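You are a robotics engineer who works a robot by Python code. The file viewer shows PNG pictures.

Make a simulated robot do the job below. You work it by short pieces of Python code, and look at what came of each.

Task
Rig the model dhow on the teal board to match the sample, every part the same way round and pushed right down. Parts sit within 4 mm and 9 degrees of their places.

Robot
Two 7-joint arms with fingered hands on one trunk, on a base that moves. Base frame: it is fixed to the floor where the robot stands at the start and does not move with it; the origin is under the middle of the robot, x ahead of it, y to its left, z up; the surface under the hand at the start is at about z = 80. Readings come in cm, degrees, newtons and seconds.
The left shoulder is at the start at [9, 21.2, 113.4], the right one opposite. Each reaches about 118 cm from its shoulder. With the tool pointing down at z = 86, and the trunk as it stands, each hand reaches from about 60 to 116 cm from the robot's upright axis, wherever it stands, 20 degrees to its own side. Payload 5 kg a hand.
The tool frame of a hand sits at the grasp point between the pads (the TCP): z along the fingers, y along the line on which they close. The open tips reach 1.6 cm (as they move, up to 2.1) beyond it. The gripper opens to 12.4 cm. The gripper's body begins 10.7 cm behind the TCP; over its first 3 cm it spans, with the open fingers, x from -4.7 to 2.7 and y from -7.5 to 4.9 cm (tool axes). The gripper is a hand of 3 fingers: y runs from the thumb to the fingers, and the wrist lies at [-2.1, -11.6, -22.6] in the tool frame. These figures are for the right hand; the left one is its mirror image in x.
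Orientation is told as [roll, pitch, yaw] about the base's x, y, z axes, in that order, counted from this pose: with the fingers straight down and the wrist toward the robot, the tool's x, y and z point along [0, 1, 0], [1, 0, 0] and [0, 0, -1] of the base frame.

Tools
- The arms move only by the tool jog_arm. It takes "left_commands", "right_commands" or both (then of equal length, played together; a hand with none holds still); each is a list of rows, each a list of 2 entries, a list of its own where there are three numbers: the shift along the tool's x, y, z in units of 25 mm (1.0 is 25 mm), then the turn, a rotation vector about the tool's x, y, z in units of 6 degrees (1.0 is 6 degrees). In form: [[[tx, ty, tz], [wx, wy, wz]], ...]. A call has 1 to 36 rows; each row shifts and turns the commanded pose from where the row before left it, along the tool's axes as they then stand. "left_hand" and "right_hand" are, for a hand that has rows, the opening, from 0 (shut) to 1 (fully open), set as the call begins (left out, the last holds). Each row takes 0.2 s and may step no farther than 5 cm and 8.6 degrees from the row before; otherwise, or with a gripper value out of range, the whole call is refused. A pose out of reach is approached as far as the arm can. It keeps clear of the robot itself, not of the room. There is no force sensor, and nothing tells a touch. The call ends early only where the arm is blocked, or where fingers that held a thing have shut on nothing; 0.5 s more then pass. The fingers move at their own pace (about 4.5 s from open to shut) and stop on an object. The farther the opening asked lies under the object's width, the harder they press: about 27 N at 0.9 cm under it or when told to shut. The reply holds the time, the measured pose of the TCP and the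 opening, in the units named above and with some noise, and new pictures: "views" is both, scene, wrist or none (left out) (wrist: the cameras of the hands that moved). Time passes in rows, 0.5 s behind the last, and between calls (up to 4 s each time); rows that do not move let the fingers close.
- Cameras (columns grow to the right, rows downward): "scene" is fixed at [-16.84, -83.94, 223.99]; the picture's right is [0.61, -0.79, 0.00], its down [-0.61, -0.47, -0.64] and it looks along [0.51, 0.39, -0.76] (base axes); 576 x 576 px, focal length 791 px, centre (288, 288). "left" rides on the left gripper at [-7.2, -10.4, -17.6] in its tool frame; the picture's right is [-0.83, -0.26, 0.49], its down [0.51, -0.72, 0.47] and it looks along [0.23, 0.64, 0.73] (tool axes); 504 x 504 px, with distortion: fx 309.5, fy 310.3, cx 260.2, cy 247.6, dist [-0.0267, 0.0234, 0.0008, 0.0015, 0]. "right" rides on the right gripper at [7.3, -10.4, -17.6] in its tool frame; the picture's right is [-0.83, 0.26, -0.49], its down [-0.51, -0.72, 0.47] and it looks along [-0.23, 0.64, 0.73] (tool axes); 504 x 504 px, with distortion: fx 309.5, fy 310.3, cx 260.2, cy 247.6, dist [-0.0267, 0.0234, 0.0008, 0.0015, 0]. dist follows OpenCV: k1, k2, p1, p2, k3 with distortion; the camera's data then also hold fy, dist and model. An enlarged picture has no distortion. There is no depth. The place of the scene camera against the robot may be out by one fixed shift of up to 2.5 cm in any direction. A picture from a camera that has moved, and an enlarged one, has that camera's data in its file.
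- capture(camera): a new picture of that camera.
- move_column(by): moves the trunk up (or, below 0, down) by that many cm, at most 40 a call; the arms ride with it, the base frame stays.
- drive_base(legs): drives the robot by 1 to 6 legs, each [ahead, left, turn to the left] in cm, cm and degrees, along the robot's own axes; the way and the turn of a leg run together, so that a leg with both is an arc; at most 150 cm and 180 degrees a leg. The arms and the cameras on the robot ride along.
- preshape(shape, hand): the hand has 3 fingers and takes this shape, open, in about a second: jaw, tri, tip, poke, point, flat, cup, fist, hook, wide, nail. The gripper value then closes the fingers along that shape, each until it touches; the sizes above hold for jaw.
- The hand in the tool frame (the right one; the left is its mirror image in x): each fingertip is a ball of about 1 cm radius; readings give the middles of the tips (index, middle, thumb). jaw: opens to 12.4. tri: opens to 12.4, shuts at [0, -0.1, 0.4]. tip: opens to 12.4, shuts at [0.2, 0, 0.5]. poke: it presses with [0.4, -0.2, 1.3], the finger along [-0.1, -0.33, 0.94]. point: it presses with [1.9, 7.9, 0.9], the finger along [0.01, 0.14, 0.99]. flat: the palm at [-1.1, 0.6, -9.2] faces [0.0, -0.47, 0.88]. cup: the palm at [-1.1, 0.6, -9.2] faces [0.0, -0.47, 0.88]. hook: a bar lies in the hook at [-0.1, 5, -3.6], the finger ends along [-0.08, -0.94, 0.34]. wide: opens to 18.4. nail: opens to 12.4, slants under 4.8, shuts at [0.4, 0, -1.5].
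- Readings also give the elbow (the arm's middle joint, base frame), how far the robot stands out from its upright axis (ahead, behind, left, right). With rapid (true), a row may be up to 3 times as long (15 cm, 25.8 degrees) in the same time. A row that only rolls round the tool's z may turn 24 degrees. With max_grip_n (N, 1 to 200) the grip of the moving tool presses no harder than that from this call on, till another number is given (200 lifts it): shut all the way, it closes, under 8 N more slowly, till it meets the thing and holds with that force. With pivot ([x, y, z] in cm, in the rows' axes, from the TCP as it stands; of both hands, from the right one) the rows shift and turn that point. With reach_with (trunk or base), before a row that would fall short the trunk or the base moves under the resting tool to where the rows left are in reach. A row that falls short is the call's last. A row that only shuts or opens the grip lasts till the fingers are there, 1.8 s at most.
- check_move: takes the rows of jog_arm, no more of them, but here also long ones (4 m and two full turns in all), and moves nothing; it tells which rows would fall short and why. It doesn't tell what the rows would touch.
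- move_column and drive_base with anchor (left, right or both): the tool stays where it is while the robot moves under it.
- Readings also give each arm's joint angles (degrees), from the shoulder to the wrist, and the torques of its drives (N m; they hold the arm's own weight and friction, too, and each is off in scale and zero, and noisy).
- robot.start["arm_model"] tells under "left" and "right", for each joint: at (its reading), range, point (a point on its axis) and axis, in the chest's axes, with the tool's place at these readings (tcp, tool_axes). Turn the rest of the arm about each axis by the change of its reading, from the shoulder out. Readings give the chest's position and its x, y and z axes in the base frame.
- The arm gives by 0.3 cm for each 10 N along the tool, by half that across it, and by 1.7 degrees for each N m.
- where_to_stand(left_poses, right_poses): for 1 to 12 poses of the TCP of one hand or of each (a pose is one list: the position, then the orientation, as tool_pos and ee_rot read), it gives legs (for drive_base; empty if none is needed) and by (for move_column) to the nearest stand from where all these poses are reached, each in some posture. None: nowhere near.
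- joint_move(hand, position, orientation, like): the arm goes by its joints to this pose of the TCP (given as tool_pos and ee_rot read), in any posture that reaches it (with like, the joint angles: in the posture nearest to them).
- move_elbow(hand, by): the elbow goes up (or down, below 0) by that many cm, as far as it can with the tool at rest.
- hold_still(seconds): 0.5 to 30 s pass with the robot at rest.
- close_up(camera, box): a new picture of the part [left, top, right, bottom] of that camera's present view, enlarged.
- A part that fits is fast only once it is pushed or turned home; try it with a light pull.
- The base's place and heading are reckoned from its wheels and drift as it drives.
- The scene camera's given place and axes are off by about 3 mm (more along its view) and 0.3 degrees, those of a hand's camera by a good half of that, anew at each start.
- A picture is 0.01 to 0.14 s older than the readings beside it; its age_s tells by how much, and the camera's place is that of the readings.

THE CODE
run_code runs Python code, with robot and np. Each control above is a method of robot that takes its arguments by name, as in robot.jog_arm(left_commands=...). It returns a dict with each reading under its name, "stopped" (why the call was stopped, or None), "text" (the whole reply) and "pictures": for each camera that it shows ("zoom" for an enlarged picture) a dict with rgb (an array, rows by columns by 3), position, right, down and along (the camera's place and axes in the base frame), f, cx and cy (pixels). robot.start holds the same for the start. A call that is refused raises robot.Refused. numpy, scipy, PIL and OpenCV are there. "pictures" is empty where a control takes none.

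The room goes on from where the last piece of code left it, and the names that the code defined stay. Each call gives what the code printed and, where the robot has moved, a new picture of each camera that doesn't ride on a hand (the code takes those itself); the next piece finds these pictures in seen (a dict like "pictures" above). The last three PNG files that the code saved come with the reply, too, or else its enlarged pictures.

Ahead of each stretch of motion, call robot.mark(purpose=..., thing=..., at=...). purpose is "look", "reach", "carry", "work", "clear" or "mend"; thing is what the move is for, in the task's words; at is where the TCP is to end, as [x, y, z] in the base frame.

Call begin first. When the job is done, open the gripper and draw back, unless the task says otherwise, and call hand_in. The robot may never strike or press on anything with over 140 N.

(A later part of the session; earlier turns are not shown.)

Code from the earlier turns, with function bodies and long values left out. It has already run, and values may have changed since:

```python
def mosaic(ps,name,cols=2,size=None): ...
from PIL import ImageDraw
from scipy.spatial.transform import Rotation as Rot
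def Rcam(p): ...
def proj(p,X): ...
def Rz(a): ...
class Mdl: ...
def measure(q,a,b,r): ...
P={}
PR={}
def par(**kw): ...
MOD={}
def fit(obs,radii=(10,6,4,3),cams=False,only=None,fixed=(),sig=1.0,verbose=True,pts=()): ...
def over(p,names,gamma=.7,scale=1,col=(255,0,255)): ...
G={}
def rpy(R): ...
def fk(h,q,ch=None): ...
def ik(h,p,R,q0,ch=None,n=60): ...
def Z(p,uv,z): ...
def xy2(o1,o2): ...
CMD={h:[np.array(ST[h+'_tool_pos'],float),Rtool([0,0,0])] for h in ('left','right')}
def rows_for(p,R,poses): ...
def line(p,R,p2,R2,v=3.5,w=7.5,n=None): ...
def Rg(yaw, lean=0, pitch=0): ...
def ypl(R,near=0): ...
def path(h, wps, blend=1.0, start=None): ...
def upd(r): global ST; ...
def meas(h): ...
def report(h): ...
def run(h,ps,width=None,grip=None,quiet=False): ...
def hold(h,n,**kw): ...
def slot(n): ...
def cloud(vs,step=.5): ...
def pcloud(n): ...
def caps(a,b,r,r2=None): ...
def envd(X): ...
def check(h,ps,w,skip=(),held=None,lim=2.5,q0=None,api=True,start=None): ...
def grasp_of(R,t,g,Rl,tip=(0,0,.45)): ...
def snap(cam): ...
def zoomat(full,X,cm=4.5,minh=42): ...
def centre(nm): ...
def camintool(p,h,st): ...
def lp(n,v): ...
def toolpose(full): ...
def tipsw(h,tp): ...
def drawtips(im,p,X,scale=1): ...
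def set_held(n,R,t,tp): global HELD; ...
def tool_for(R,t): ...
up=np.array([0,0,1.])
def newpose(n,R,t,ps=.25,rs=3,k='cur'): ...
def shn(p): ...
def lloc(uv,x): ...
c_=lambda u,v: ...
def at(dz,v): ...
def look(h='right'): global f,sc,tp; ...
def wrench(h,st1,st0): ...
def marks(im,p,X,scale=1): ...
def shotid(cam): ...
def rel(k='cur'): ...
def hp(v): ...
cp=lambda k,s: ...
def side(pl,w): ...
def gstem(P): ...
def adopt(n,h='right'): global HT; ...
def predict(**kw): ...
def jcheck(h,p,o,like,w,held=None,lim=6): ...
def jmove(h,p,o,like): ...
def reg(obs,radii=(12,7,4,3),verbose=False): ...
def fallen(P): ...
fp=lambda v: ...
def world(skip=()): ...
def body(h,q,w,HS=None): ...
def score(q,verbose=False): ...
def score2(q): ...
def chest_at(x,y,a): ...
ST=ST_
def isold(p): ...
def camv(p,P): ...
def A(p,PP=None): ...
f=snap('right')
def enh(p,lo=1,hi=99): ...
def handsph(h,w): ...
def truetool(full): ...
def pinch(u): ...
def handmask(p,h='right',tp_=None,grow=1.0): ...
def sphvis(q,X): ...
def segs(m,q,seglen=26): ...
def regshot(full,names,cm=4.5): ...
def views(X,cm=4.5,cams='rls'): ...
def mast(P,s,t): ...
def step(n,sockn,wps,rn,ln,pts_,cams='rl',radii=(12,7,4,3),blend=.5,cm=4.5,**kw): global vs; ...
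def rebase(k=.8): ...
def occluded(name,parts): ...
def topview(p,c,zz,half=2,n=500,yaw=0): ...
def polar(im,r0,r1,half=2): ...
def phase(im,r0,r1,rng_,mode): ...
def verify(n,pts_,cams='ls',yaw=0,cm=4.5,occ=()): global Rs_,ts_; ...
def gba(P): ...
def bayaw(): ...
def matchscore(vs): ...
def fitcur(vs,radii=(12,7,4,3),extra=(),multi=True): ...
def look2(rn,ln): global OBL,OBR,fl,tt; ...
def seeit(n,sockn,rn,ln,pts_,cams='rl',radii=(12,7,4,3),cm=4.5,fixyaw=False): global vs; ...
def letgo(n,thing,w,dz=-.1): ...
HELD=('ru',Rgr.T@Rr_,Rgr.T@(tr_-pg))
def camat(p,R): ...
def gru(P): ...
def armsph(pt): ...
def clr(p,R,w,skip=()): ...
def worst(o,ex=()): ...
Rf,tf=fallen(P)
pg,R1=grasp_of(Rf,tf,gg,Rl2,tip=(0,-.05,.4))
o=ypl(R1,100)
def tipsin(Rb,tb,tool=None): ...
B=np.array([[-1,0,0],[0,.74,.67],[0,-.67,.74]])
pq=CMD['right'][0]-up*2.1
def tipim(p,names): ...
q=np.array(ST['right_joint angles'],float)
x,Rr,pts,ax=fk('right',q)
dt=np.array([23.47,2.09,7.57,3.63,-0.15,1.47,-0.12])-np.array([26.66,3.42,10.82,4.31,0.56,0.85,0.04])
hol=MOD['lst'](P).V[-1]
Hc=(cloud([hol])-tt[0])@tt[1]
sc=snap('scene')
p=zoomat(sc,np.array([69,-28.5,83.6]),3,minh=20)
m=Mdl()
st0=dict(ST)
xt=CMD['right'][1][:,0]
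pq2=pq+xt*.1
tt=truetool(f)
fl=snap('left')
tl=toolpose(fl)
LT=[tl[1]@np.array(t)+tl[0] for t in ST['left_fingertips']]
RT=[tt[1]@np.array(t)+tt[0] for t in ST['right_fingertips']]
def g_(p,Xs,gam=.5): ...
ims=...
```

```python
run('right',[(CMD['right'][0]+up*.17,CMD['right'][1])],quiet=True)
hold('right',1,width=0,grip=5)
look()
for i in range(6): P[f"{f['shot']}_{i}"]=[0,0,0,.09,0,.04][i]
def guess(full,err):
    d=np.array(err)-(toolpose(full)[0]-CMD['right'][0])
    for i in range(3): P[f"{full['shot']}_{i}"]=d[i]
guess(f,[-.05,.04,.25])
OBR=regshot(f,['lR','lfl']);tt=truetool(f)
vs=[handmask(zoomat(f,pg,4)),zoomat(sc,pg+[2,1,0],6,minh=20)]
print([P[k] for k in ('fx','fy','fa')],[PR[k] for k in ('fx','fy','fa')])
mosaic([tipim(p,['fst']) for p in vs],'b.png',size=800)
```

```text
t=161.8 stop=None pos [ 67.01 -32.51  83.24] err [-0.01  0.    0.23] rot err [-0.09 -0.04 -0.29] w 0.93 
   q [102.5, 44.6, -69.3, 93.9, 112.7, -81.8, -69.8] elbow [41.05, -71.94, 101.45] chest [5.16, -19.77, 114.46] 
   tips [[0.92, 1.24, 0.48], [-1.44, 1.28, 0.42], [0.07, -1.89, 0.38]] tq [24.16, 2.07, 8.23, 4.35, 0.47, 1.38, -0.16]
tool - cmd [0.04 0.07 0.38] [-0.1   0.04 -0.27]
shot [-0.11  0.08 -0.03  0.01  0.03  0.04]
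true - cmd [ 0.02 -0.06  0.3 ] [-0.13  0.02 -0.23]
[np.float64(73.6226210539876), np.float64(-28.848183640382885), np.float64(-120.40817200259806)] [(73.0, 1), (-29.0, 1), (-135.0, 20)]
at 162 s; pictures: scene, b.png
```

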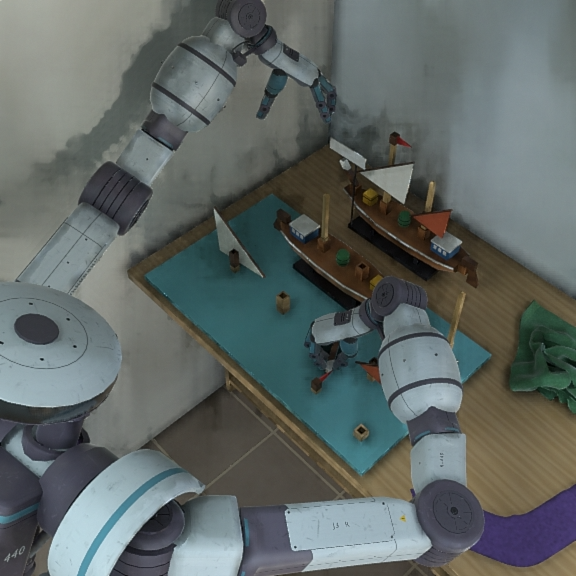

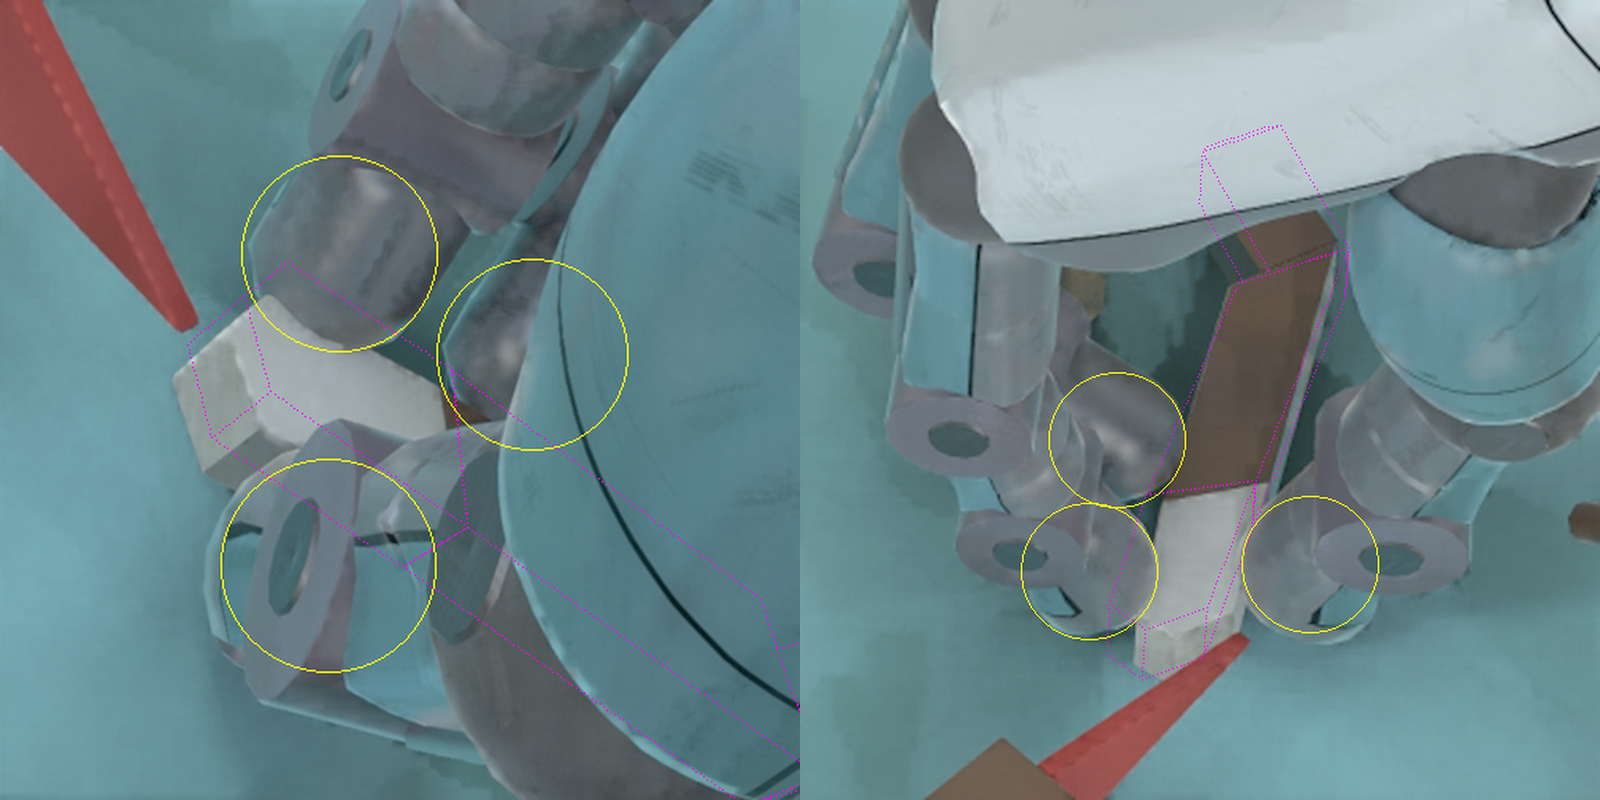

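```python
c0=Rf@np.array([0,-3.7,6.4])+tf;tn=Rz(7)@(tf-c0)+c0+[.08,-.27,0];P['fx'],P['fy']=tn[:2];P['fa']+=7
PR['fa']=(P['fa'],5);PR['fx']=(P['fx'],.5);PR['fy']=(P['fy'],.5)
fit([('fst',p) for p in vs]+OBR,radii=(10,6,4,3),cams=True,only=['fx','fy','fa']+shn(f))
tt=truetool(f);Rf,tf=fallen(P);print(tipsin(Rf,tf)@B.T+[.64,0,0]);print(P['zb'],P['lst_a'])
mosaic([tipim(p,['fst']) for p in vs],'b.png',size=800)
```

```text
n 132 med 0.44 fa=-115.57(0.09) fx=73.38(0.01) fy=-28.59(0.01)
true - cmd [ 0.02 -0.06  0.31] [-0.13  0.   -0.24]
[[ 1.32  0.06  8.34]
 [ 1.38 -0.08  5.99]
 [ 1.27  3.15  7.35]]
81.57897936673942 79.77367400915496
at 162 s; pictures: b.png
```

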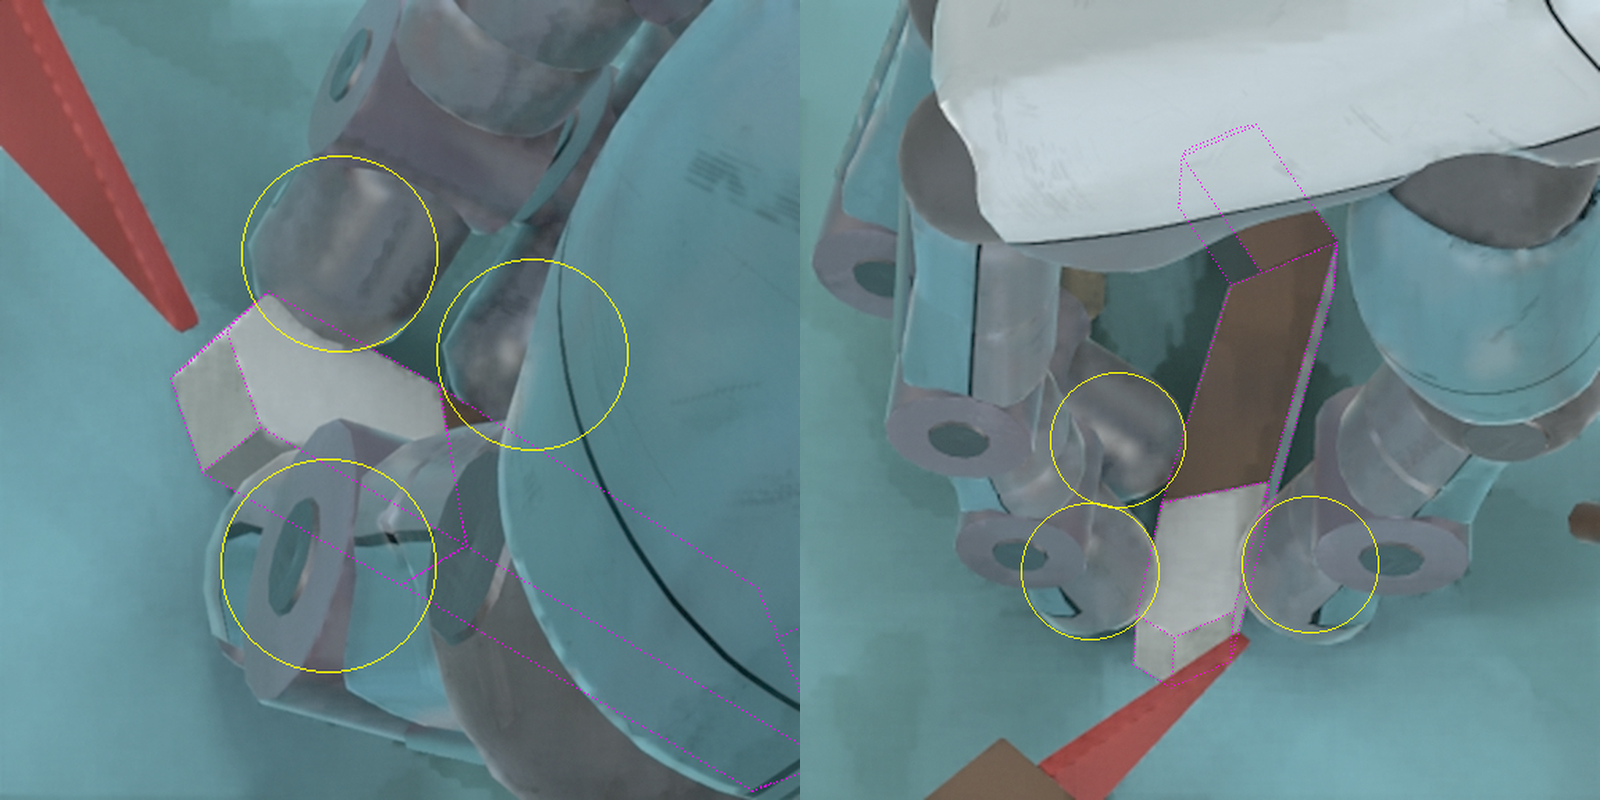

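```python
def post(along,across=1.5,x=0): return np.array([x,0,0])+B[1]*across+B[2]*along
hc=np.array([69.555,-27.405,83.54]);d=hc-(Rf@post(4.45,1.45)+tf);d[2]=0;print(d)
p0,R0=CMD['right'];p0=p0.copy();zs=tt[0][2]+1.96-.1
ps=[(np.r_[p0[:2]+d[:2]*k,z],R0) for k,z in [(0,83.8),(0,84.7),(.04,zs+.45),(.5,zs+.55),(.96,zs+.45),(1,zs)]]
robot.mark(purpose='mend',thing='fallen stem post',at=ps[-1][0].tolist())
run('right',ps)
P['fx']+=d[0];P['fy']+=d[1]
def fallen(P):
    a=np.radians(P['fa']);zz=np.array([np.cos(a),np.sin(a),0]);xx=np.array([0,0,-1.]);return np.c_[xx,np.cross(zz,xx),zz],np.array([P['fx'],P['fy'],P['zb']+.64+1.96])
MOD['fst']=lambda P:G['st'](P).tf(*fallen(P))
look();guess(f,[0,0,.1]);OBR=regshot(f,['lR','lfl']);tt=truetool(f)
c=CMD['right'][0];vs=[handmask(zoomat(f,c,4)),zoomat(sc,c+[2,1,0],6,minh=20)]
mosaic([tipim(p,['fst']) for p in vs],'b.png',size=800)
```

```text
[-0.26  4.21  0.  ]
t=163.5 stop=None pos [ 66.76 -28.25  85.17] err [ 0.01  0.05 -0.01] rot err [ 0.18  0.08 -0.19] w 0.93 
   q [104.5, 41.4, -70.3, 94.7, 112.6, -80.4, -65.8] elbow [42.87, -69.74, 102.31] chest [5.2, -19.77, 114.65] 
   tips [[0.92, 1.24, 0.48], [-1.63, 1.3, 0.49], [0.13, -1.84, 0.42]] tq [26.19, 2.84, 10.63, 4.4, 0.52, 0.85, -0.01]
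tool - cmd [-0.05  0.26 -0.03] [ 0.16  0.1  -0.25]
shot [ 0.05 -0.2   0.06 -0.07 -0.03 -0.03]
true - cmd [-0.18  0.43  0.06] [ 0.22  0.15 -0.24]
at 163 s; pictures: scene, b.png
```

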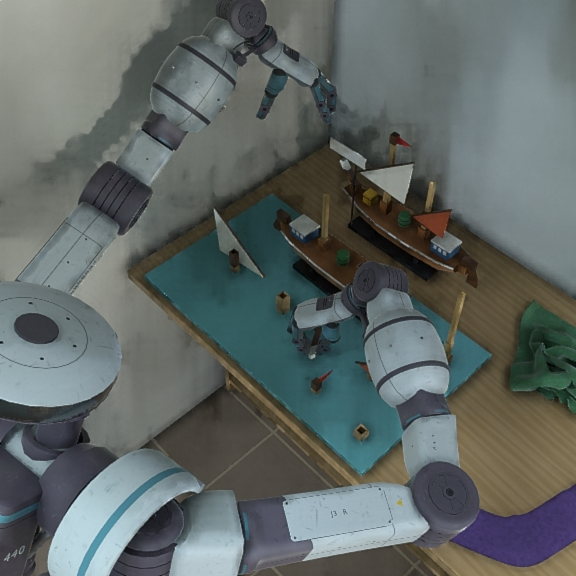

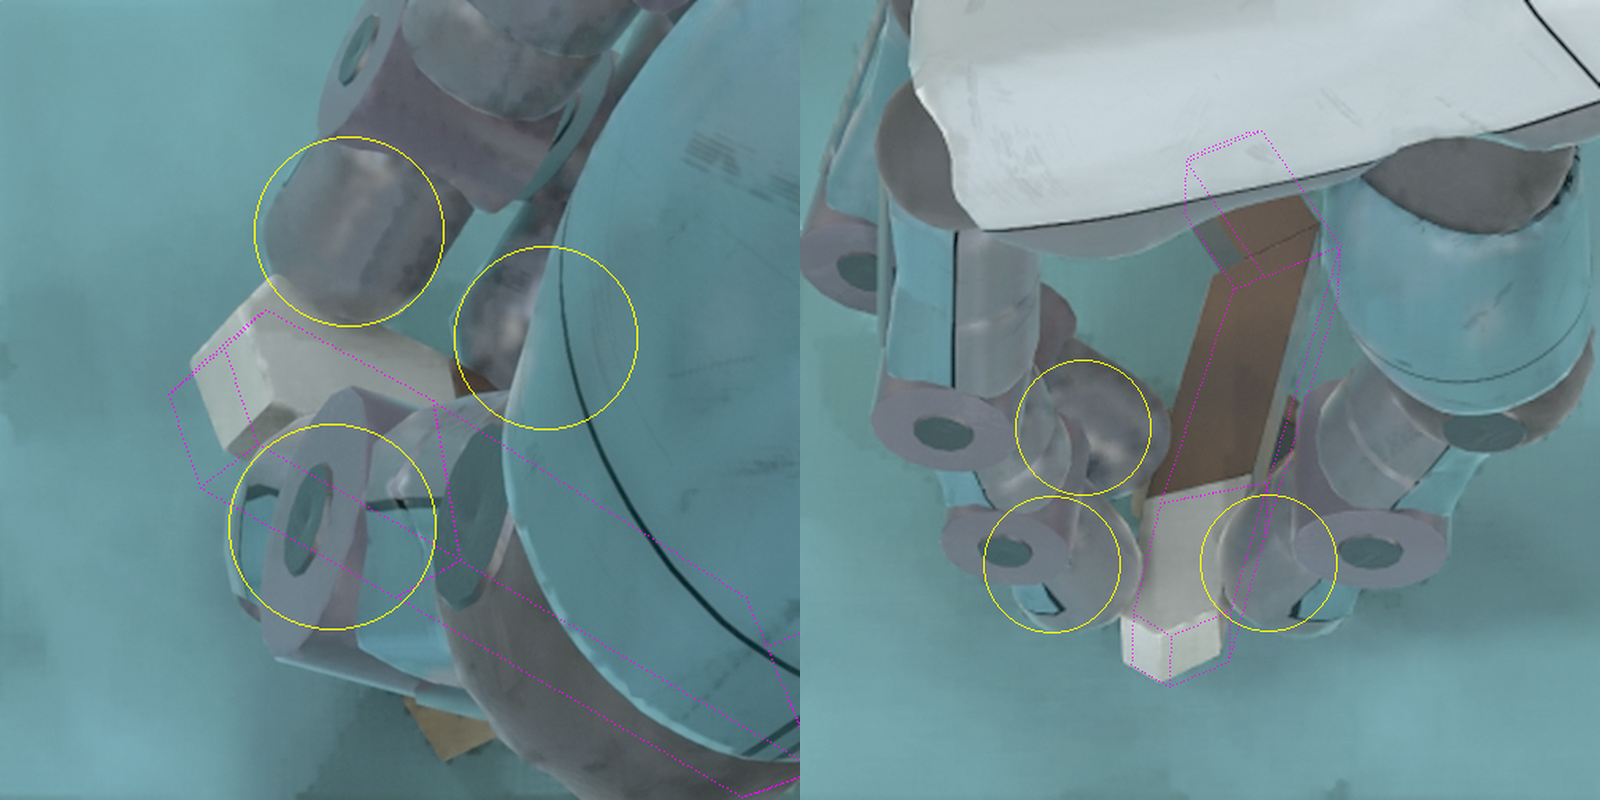

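```python
for i in range(6): P[f"{f['shot']}_{i}"]=0
guess(f,[0,.08,0.0]);
OBR=regshot(f,['lfl','lR']);print([n for n,_ in OBR]);tt=truetool(f)
Rf,tf=fallen(P)
def newrel(n,R0,t0,ps=.3,rs=4,c=(0,0,0)):
    # pose as a small turn about the local point c, for parts far from upright
    global BASE
    BASE=(R0.copy(),t0.copy(),np.array(c,float));par(**{f'd{k}':(0,ps) for k in range(3)},**{f'd{k}':(0,rs) for k in range(3,6)});MOD['cu2']=lambda P:G[n](P).tf(*relpose(P))
def relpose(P):
    R0,t0,c=BASE;dR=Rot.from_rotvec(np.radians([P['d3'],P['d4'],P['d5']])).as_matrix();C=R0@c+t0
    return dR@R0,dR@(t0-C)+C+[P['d0'],P['d1'],P['d2']]
DN=[f'd{k}' for k in range(6)]
newrel('st',Rf,tf+[0,.25,0],c=post(7),rs=6)
guess(f,[0,.08,0.0])
fit([('cu2',p) for p in vs],radii=(14,10,6,4,3),only=DN)
fit([('cu2',p) for p in vs]+OBR,radii=(6,4,3),cams=True,only=DN+shn(f));tt=truetool(f)
Rn,tn=relpose(P);print('rot in post frame (up,across,along)',B@Rf.T@np.array([P[k] for k in DN[3:]]));print(tipsin(Rn,tn)@B.T+[.64,0,0]);print('holder top centre',B@(Rn.T@(hc-tn))+[.64,0,0])
mosaic([tipim(p,['cu2',m]) for p in vs]+[over(p,[n],gamma=.6) for n,p in OBR],'b.png',size=756)
```

```text
shot [ 0.01 -0.07 -0.01 -0.01 -0.01 -0.  ]
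['lfl']
true - cmd [-0.09  0.29  0.02] [ 0.17  0.11 -0.25]
n 68 med 0.38 d0=-0.14(0.01) d1=-0.10(0.01) d2=0.20(0.02) d3=-0.88(0.43) d4=-3.96(0.25) d5=0.89(0.10)
n 80 med 0.32 d0=-0.17(0.02) d1=-0.12(0.01) d2=0.26(0.03) d3=-0.92(0.43) d4=-3.86(0.25) d5=0.89(0.10)
true - cmd [-0.18  0.42  0.1 ] [ 0.22  0.16 -0.25]
rot in post frame (up,across,along) [0.89 3.21 2.31]
[[ 1.22 -0.28  8.18]
 [ 1.07 -0.42  5.64]
 [ 0.93  2.76  7.32]]
holder top centre [-0.41  1.63  4.38]
at 163 s; pictures: b.png
```

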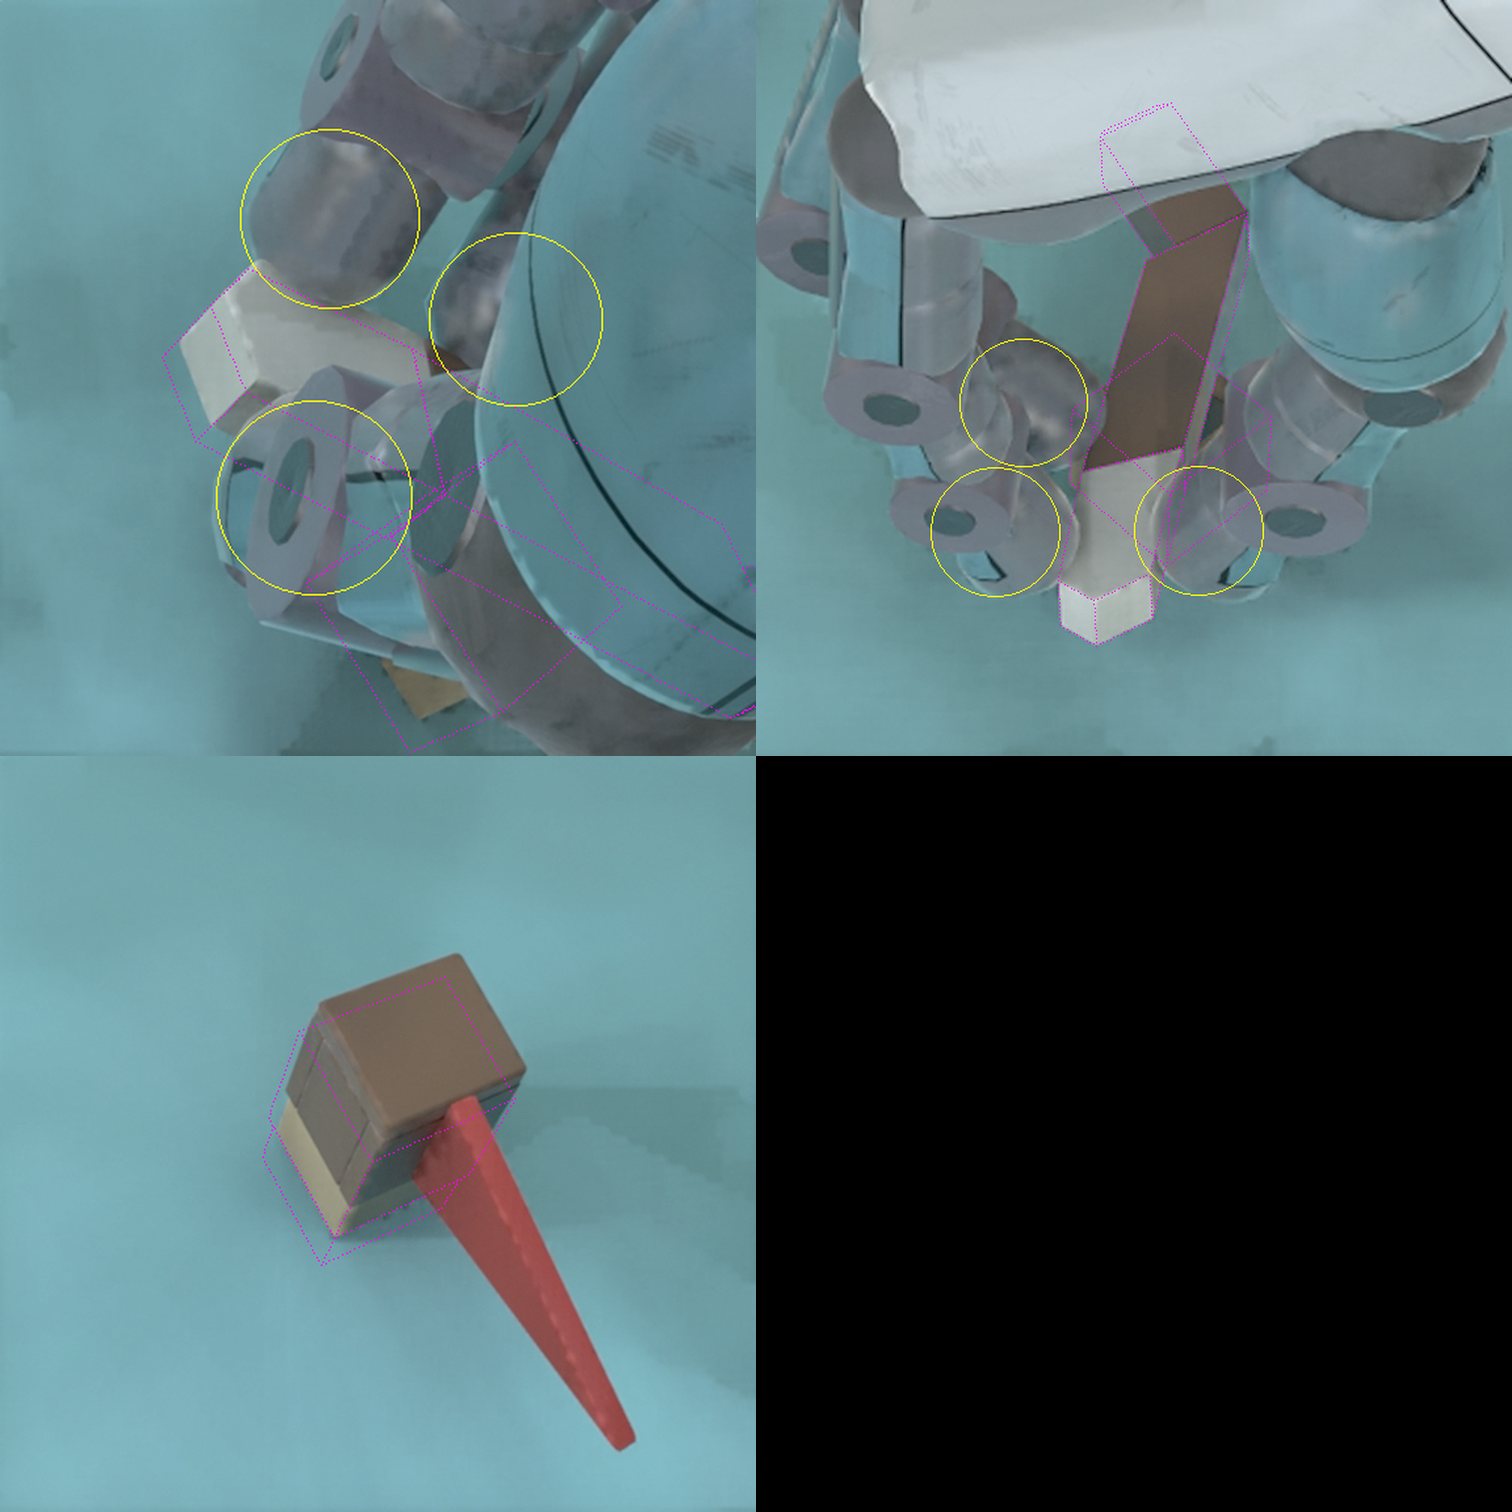

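```python
def guess(full,err):
    d=Rcam(full)@(np.array(err)-(toolpose(full)[0]-CMD['right'][0]))
    for i in range(3): P[f"{full['shot']}_{i}"]=d[i];P[f"{full['shot']}_{i+3}"]=0
def score2(obs):
    s=0
    for n,p in obs:
        q=A(p);m_=MOD[n](P)
        for i,t,a,b in segs(m_,q):
            z_=measure(q,a,b,3)
            if z_ is not None: s+=z_[2]*np.exp(-.5*(np.dot((a+b)/2-z_[0],z_[1])/.8)**2)
    return s
def reg(obs,radii=(10,6,3),verbose=False):
    obs=[o for o in obs if o[1] is not None];ks=shn(obs[0][1]);P0={k:P[k] for k in ks};res=[]
    starts=[(0,0)] if obs[0][1]['cam']=='left' else [(0,0),(.15,.15),(-.15,.15),(.15,-.15),(-.15,-.15)]
    for a,b in starts:
        P.update(P0);P[ks[0]]+=a;P[ks[1]]+=b;fit(obs,radii=radii,cams=True,only=ks,verbose=False);res.append((score2(obs),{k:P[k] for k in ks}))
    P.update(max(res,key=lambda a:a[0])[1]);print('shot',np.array([P[k] for k in ks]),[round(float(r[0])) for r in res])
guess(f,[0,.08,0.0]);OBR=regshot(f,['lfl','lR']);tt=truetool(f)
newrel('st',Rf,tf+[-.05,.2,0],c=post(7),rs=6)
fit([('cu2',p) for p in vs],radii=(14,10,6,4,3),only=DN)
fit([('cu2',p) for p in vs]+OBR,radii=(6,4,3),cams=True,only=DN+shn(f));tt=truetool(f)
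Rn,tn=relpose(P);print('rot in post frame (up,across,along)',B@Rf.T@np.array([P[k] for k in DN[3:]]));print(tipsin(Rn,tn)@B.T+[.64,0,0]);print('holder top centre',B@(Rn.T@(hc-tn))+[.64,0,0])
mosaic([tipim(p,['cu2',m]) for p in vs]+[over(p,[n],gamma=.6) for n,p in OBR],'b.png',size=756)
```

```text
shot [-0.03  0.05 -0.08  0.01  0.02  0.02] [24, 15, 15, 24, 17]
true - cmd [-0.03  0.15 -0.02] [ 0.14  0.09 -0.23]
n 71 med 0.35 d0=0.02(0.01) d1=0.02(0.01) d2=0.02(0.02) d3=-1.18(0.41) d4=-4.09(0.24) d5=0.87(0.10)
n 104 med 0.37 d0=0.04(0.01) d1=0.03(0.01) d2=-0.01(0.03) d3=-1.05(0.42) d4=-4.03(0.25) d5=0.86(0.10)
true - cmd [-0.02  0.14  0.03] [ 0.16  0.07 -0.22]
rot in post frame (up,across,along) [0.86 3.33 2.5 ]
[[ 1.4   0.09  8.32]
 [ 1.26 -0.05  5.78]
 [ 1.11  3.13  7.45]]
holder top centre [-0.14  1.67  4.56]
at 163 s; pictures: b.png
```

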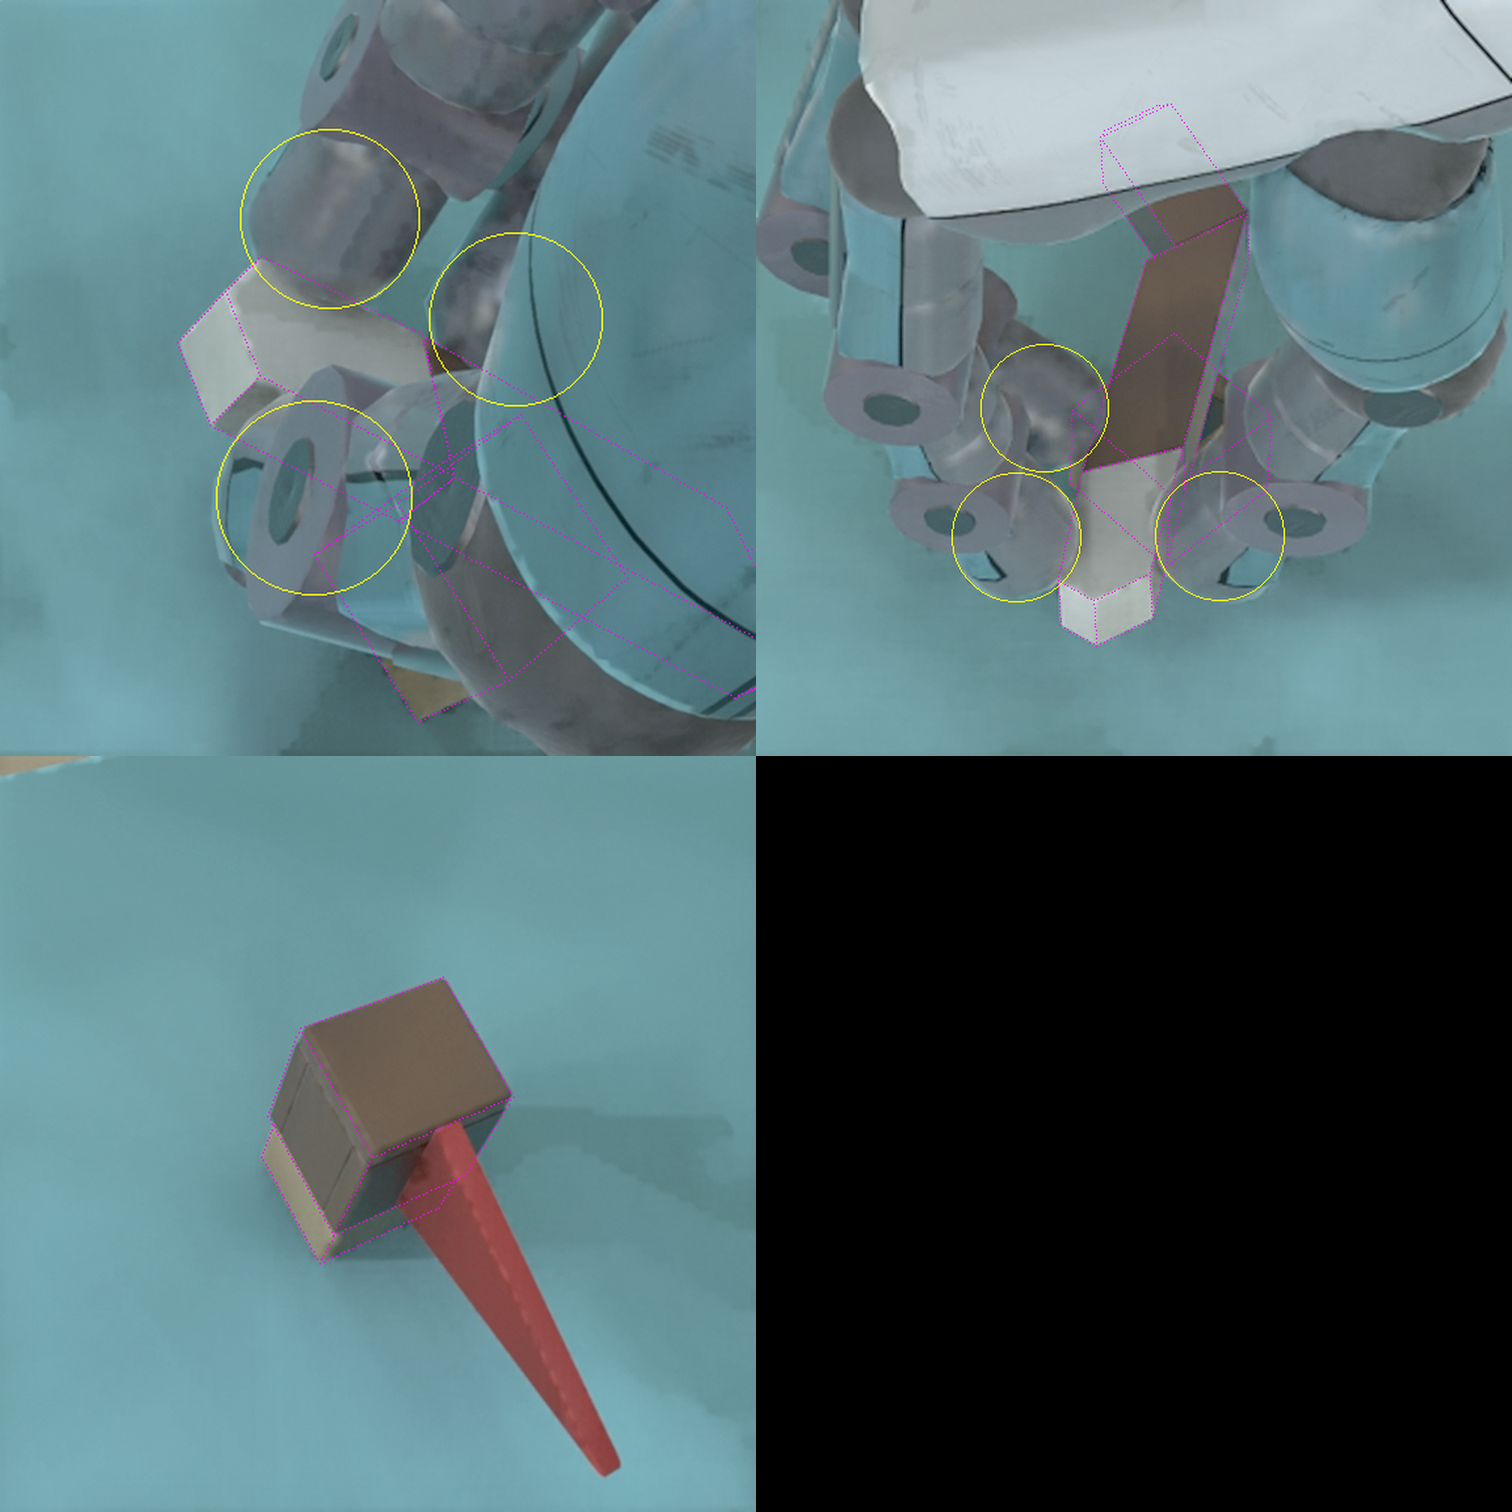

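```python
hold('right',1,width=2.0,quiet=True)
p0,R0=CMD['right'];run('right',[(p0-up*.3-R0[:,0]*.1,R0),(p0-up*.6-R0[:,0]*.2,R0)])
look();guess(f,[0,.1,0.05]);OBR=regshot(f,['lfl']);tt=truetool(f)
c=CMD['right'][0];vs=[handmask(zoomat(f,c,4)),zoomat(sc,c+[2,1,0],6,minh=20)]
newrel('st',Rf,tf+[-.02,.22,0],c=post(7),rs=6)
fit([('cu2',p) for p in vs],radii=(14,10,6,4,3),only=DN)
Rn,tn=relpose(P);print('rot in post frame (up,across,along)',B@Rf.T@np.array([P[k] for k in DN[3:]]));print(tipsin(Rn,tn)@B.T+[.64,0,0]);print('holder top centre',B@(Rn.T@(hc-tn))+[.64,0,0])
mosaic([tipim(p,['cu2',m]) for p in vs],'b.png',size=756)
```

```text
t=165.6 stop=None pos [ 66.93 -27.9   84.5 ] err [-0.    0.32 -0.08] rot err [ 0.22 -0.01 -0.3 ] w 1.92 
   q [104.0, 41.2, -70.4, 94.3, 112.2, -80.2, -66.2] elbow [43.23, -69.74, 101.64] chest [5.23, -19.74, 114.65] 
   tips [[0.87, 1.95, 0.53], [-1.6, 1.91, 0.49], [-0.04, -2.13, 0.34]] tq [28.02, 3.23, 11.32, 4.83, 0.54, 0.75, -0.03]
tool - cmd [-0.04  0.25 -0.1 ] [ 0.04  0.13 -0.24]
shot [-0.01  0.03 -0.06  0.01  0.01  0.02] [24, 14, 24, 24, 15]
true - cmd [-0.02  0.18 -0.08] [ 0.03  0.12 -0.23]
n 81 med 0.41 d0=0.07(0.01) d1=0.05(0.01) d2=0.04(0.01) d3=0.33(0.32) d4=-0.09(0.21) d5=-0.04(0.09)
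rot in post frame (up,across,along) [-0.04  0.21 -0.27]
[[ 0.48 -0.67  8.22]
 [ 0.51 -0.74  5.76]
 [ 0.47  3.36  7.13]]
holder top centre [-0.05  1.68  4.58]
at 166 s; pictures: scene, b.png
```

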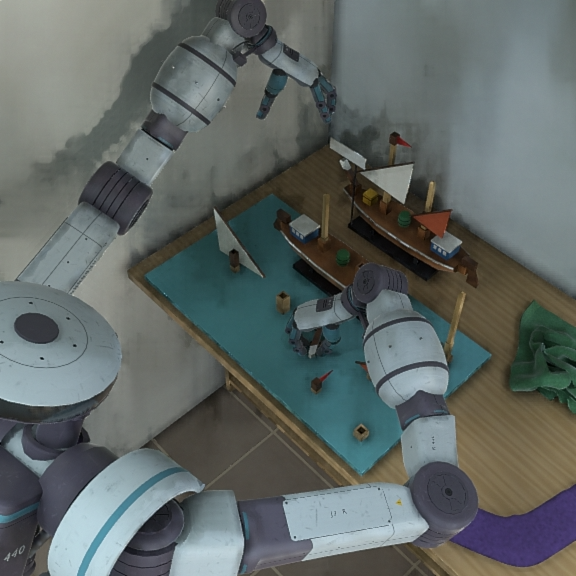

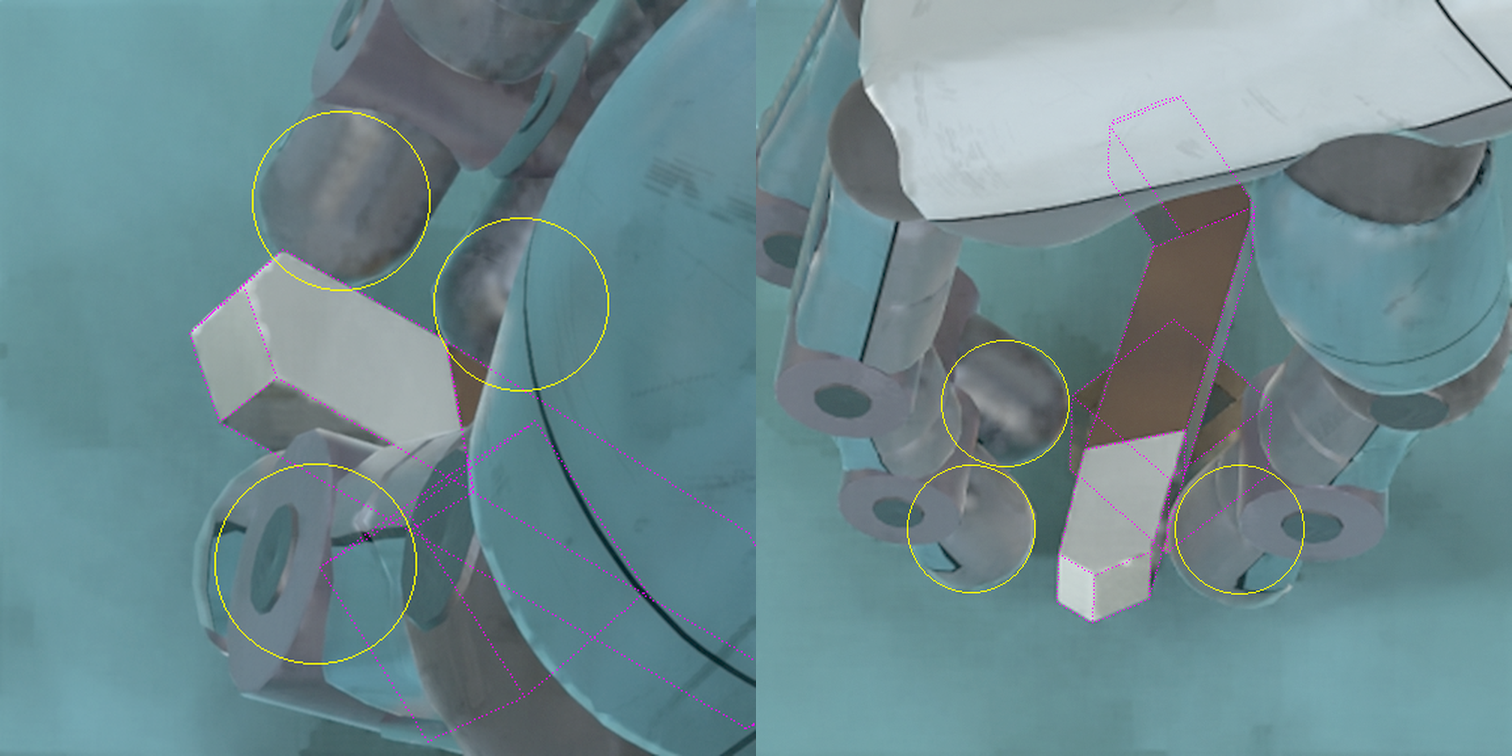

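```python
hold('right',1,width=0,grip=10)
look();guess(f,[0,.18,-0.08]);OBR=regshot(f,['lfl']);tt=truetool(f)
c=CMD['right'][0];vs=[handmask(zoomat(f,c,4)),zoomat(sc,c+[2,1,0],6,minh=20)]
newrel('st',Rn,tn,c=post(7),rs=6)
fit([('cu2',p) for p in vs],radii=(14,10,6,4,3),only=DN)
Rn,tn=relpose(P);print('rot in post frame (up,across,along)',B@Rf.T@np.array([P[k] for k in DN[3:]]));print(tipsin(Rn,tn)@B.T+[.64,0,0]);print('holder top centre',B@(Rn.T@(hc-tn))+[.64,0,0])
mosaic([tipim(p,['cu2',m]) for p in vs],'b.png',size=756)
set_held('st',Rn,tn,tt);q_=A(f);HT=(Rcam(q_)@Rn,Rcam(q_)@(tn-q_['position']))
Rs_,ts_=slot('st');ph,Rh,_=at(3.3,1);print(ph,rpy(Rh))
```

```text
t=166.5 stop=None pos [ 66.94 -27.94  84.54] err [ 0.01  0.28 -0.04] rot err [ 0.22 -0.01 -0.3 ] w 1.18 
   q [104.0, 41.2, -70.3, 94.3, 112.2, -80.2, -66.2] elbow [43.21, -69.91, 101.77] chest [5.23, -19.75, 114.65] 
   tips [[0.87, 1.59, 0.42], [-1.59, 1.41, 0.53], [-0.02, -1.54, 0.3]] tq [27.47, 2.26, 10.98, 5.04, 0.62, 0.75, -0.05]
tool - cmd [-0.03  0.2  -0.06] [ 0.05  0.09 -0.24]
shot [-0.01  0.03 -0.05  0.    0.01  0.01] [23, 15, 23, 9, 22]
true - cmd [-0.01  0.14 -0.05] [ 0.05  0.08 -0.22]
n 76 med 0.31 d0=-0.08(0.01) d1=0.26(0.01) d2=0.07(0.01) d3=-1.34(0.40) d4=-0.06(0.23) d5=-4.62(0.10)
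rot in post frame (up,across,along) [-4.62 -0.45  1.26]
[[ 0.57  0.11  8.35]
 [ 0.46 -0.03  5.9 ]
 [ 0.47  3.1   7.08]]
holder top centre [-0.11  1.74  4.58]
[ 84.33 -40.71  99.57] [  86.91   34.79 -104.32]
at 167 s; pictures: scene, b.png
```

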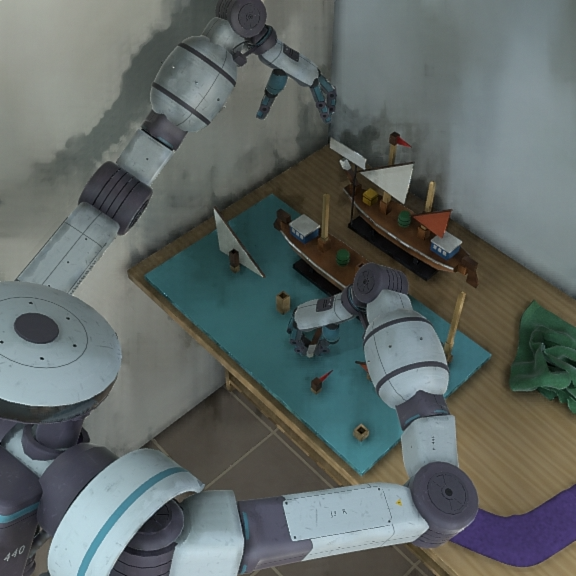

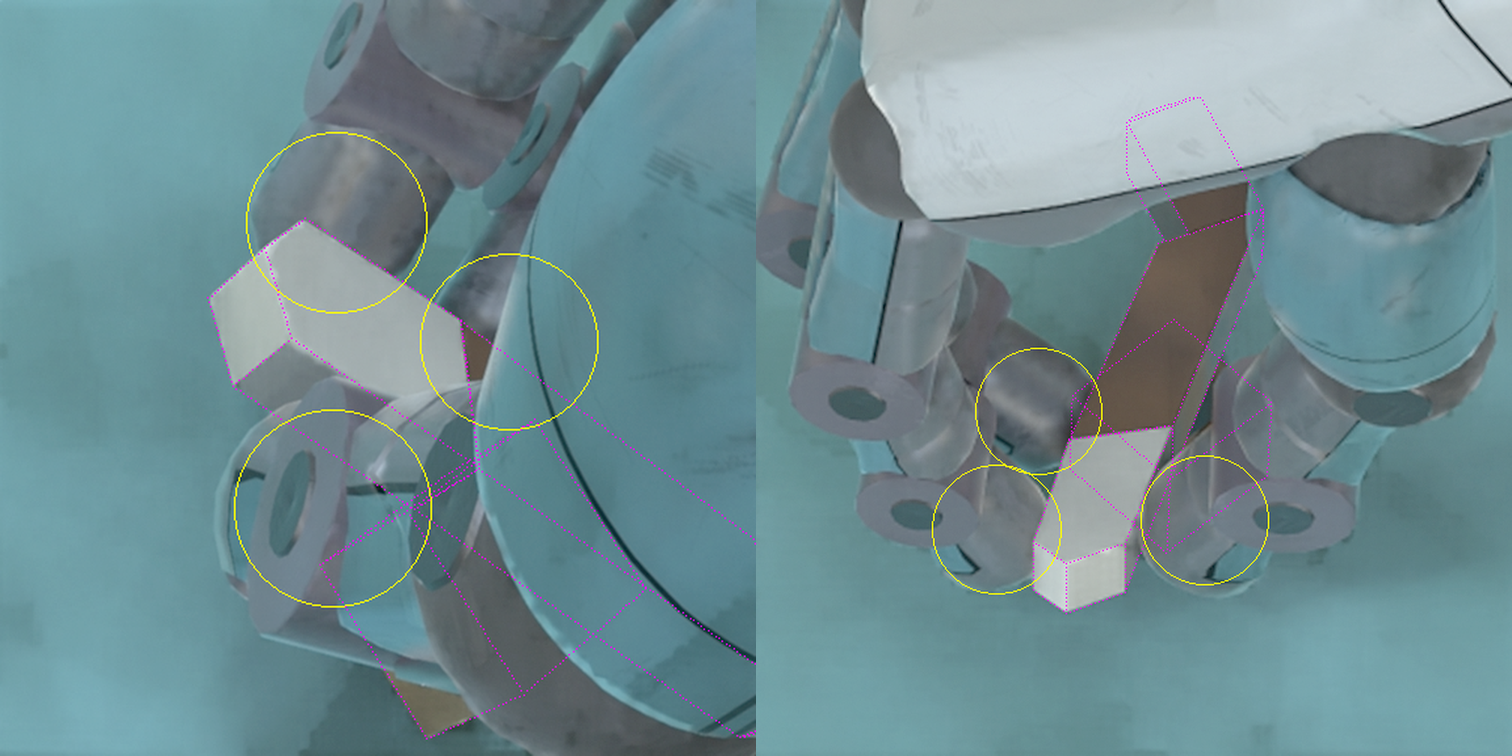

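```python
def spath(wps,R1,blend=1.0,start=None):
    # wps: (pos, share of the turn to R1, cm a row)
    p,R=CMD['right'] if start is None else start;rv=Rot.from_matrix(R1@R.T).as_rotvec();ang=np.degrees(np.linalg.norm(rv));K=[np.r_[p,0]];Ts=[0]
    for q,s,v in wps:
        k=np.r_[q,s];d=k-K[-1];K.append(k);Ts.append(Ts[-1]+max(np.linalg.norm(d[:3])/v,abs(d[3])*ang/7.6,.2))
    K=np.array(K);n=int(np.ceil(Ts[-1]+blend-1e-6));out=[]
    for t in np.linspace(0,Ts[-1]+blend,n+1)[1:]:
        t_=np.linspace(t-blend,t,21);k=np.array([np.interp(t_,Ts,K[:,j]).mean() for j in range(4)]);out.append((k[:3],Rot.from_rotvec(rv*k[3]).as_matrix()@R))
    return out
p0=CMD['right'][0].copy()
ps=spath([(p0+up*2,0,1),([68,-29,95],.2,2.5),([73,-33,102],.6,2.5),([81,-39,102],.95,2.5),(ph+up*1.2,1,2),(ph,1,1)],Rh)
q=check('right',ps,1.2,skip=('st',),held=HELD,lim=4)
qq=np.array(ST['right_joint angles'],float)
for i,(p,R) in enumerate(ps):
    qq=ik('right',p,R,qq)
    if i%2==0: print(i,np.round(qq),np.round(fk('right',qq)[2][3]),np.round(fk('right',qq)[2][5]))
for dz in (0,-.5):
    p_,R_,_=at(dz,1);check('right',[(p_,R_)],3,skip=('st',),q0=q,api=False,lim=5)
```

```text
23 rows; q end [ 139.   30. -120.  107.   39. -103. -119.] margin 0 elbow [ 48.56 -62.6  123.11] 
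 near: {('index', 'holders'): (2.16, 0), ('index', 'board'): (2.07, 0), ('middle', 'holders'): (0.47, 0), ('middle', 'board'): (2.07, 0), ('thumb', 'holders'): (0.82, 0), ('thumb', 'board'): (2.0, 0), ('held', 'holders'): (0.63, 0), ('held', 'board'): (2.55, 0), ('held', 'cr'): (3.06, 22), ('held', 'stsock'): (0.91, 22), ('held', 'hull'): (3.3, 22)}
  every row is in reach
0 [104.  41. -70.  95. 112. -81. -66.] [ 43. -70. 102.] [ 74. -39. 107.]
2 [107.  40. -70.  95. 112. -84. -65.] [ 44. -69. 104.] [ 74. -38. 110.]
4 [115.  36. -73.  94. 108. -94. -67.] [ 47. -67. 108.] [ 74. -33. 117.]
6 [ 120.   33.  -76.   94.  104. -102.  -71.] [ 49. -64. 112.] [ 73. -28. 121.]
8 [ 125.   30.  -80.   95.   98. -108.  -77.] [ 50. -62. 115.] [ 72. -24. 122.]
10 [ 128.   28.  -85.   96.   91. -113.  -84.] [ 51. -60. 117.] [ 70. -21. 123.]
12 [ 133.   27.  -91.  100.   84. -115.  -92.] [ 50. -60. 120.] [ 67. -19. 122.]
14 [ 135.   27.  -98.  103.   74. -114. -101.] [ 50. -60. 122.] [ 66. -19. 119.]
16 [ 137.   28. -105.  106.   62. -112. -109.] [ 49. -61. 123.] [ 64. -20. 115.]
18 [ 140.   30. -113.  109.   49. -108. -116.] [ 49. -62. 124.] [ 63. -22. 110.]
20 [ 140.   31. -118.  108.   41. -104. -120.] [ 48. -63. 124.] [ 65. -25. 107.]
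22 [ 139.   30. -120.  107.   39. -103. -119.] [ 49. -63. 123.] [ 65. -25. 105.]
1 rows; q end [ 137.   30. -121.  106.   37. -102. -117.] margin 13 elbow [ 49.18 -62.12 121.31] 
 near: {('middle', 'stsock'): (3.02, 0), ('middle', 'hull'): (3.09, 0), ('thumb', 'stsock'): (4.54, 0), ('palm', 'R'): (3.55, 0)}
1 rows; q end [ 136.   30. -121.  106.   37. -102. -117.] margin 13 elbow [ 49.27 -62.04 121.03] 
 near: {('index', 'stsock'): (4.92, 0), ('middle', 'stsock'): (2.88, 0), ('middle', 'hull'): (2.68, 0), ('thumb', 'stsock'): (4.04, 0), ('palm', 'R'): (3.11, 0)}
at 167 s; pictures: scene
```

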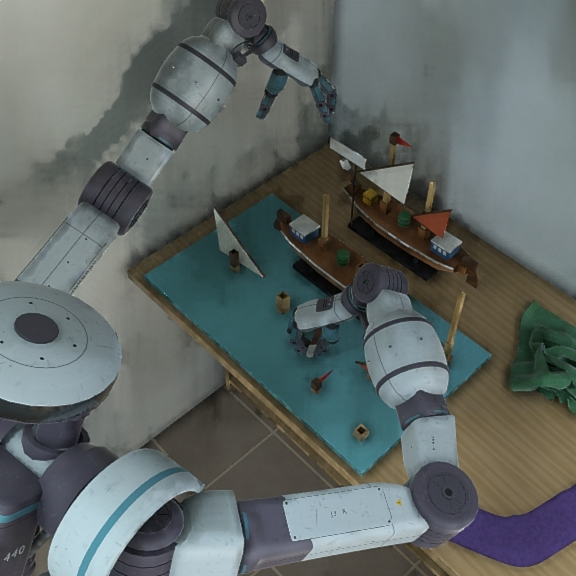

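```python
R0=CMD['right'][1];ANG=Rot.from_matrix(Rh@R0.T).magnitude()
base_=spath([(p0+up*2,0,1),([68,-29,93.5],.2,2.5),([73.5,-33,100.5],.6,2.5),([81,-38.5,101.5],.93,2.5),(ph+up*1.2,1,2),(ph,1,1)],Rh)
for a in (-10,-16):
    ps=[(p,Rz(a*np.sin(np.pi*Rot.from_matrix(R@R0.T).magnitude()/ANG)**2)@R) for p,R in base_]
    print(a,max(np.degrees(Rot.from_matrix(b[1]@a_[1].T).magnitude()) for a_,b in zip(ps,ps[1:])))
    q=check('right',ps,1.2,skip=('st',),held=HELD,lim=4,api=False)
```

```text
-10 8.594462467788514
23 rows; q end [ 141.   30. -122.  107.   40. -101. -118.] margin 0 elbow [ 48.57 -62.01 124.32] 
 near: {('index', 'holders'): (2.15, 0), ('index', 'board'): (2.06, 0), ('middle', 'holders'): (0.46, 0), ('middle', 'board'): (2.06, 0), ('thumb', 'holders'): (0.82, 0), ('thumb', 'board'): (1.99, 0), ('held', 'holders'): (0.62, 0), ('held', 'board'): (2.54, 0), ('held', 'cr'): (3.06, 22), ('held', 'stsock'): (0.91, 22), ('held', 'hull'): (3.3, 22)}
-16 9.398358936791379
23 rows; q end [ 142.   29. -123.  107.   41. -101. -117.] margin 0 elbow [ 48.57 -61.56 125.16] 
 near: {('index', 'holders'): (2.15, 0), ('index', 'board'): (2.06, 0), ('middle', 'holders'): (0.46, 0), ('middle', 'board'): (2.06, 0), ('thumb', 'holders'): (0.82, 0), ('thumb', 'board'): (1.99, 0), ('held', 'holders'): (0.62, 0), ('held', 'board'): (2.54, 0), ('held', 'cr'): (3.06, 22), ('held', 'stsock'): (0.91, 22), ('held', 'hull'): (3.3, 22)}
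at 167 s; pictures: none, as the robot has not moved
```

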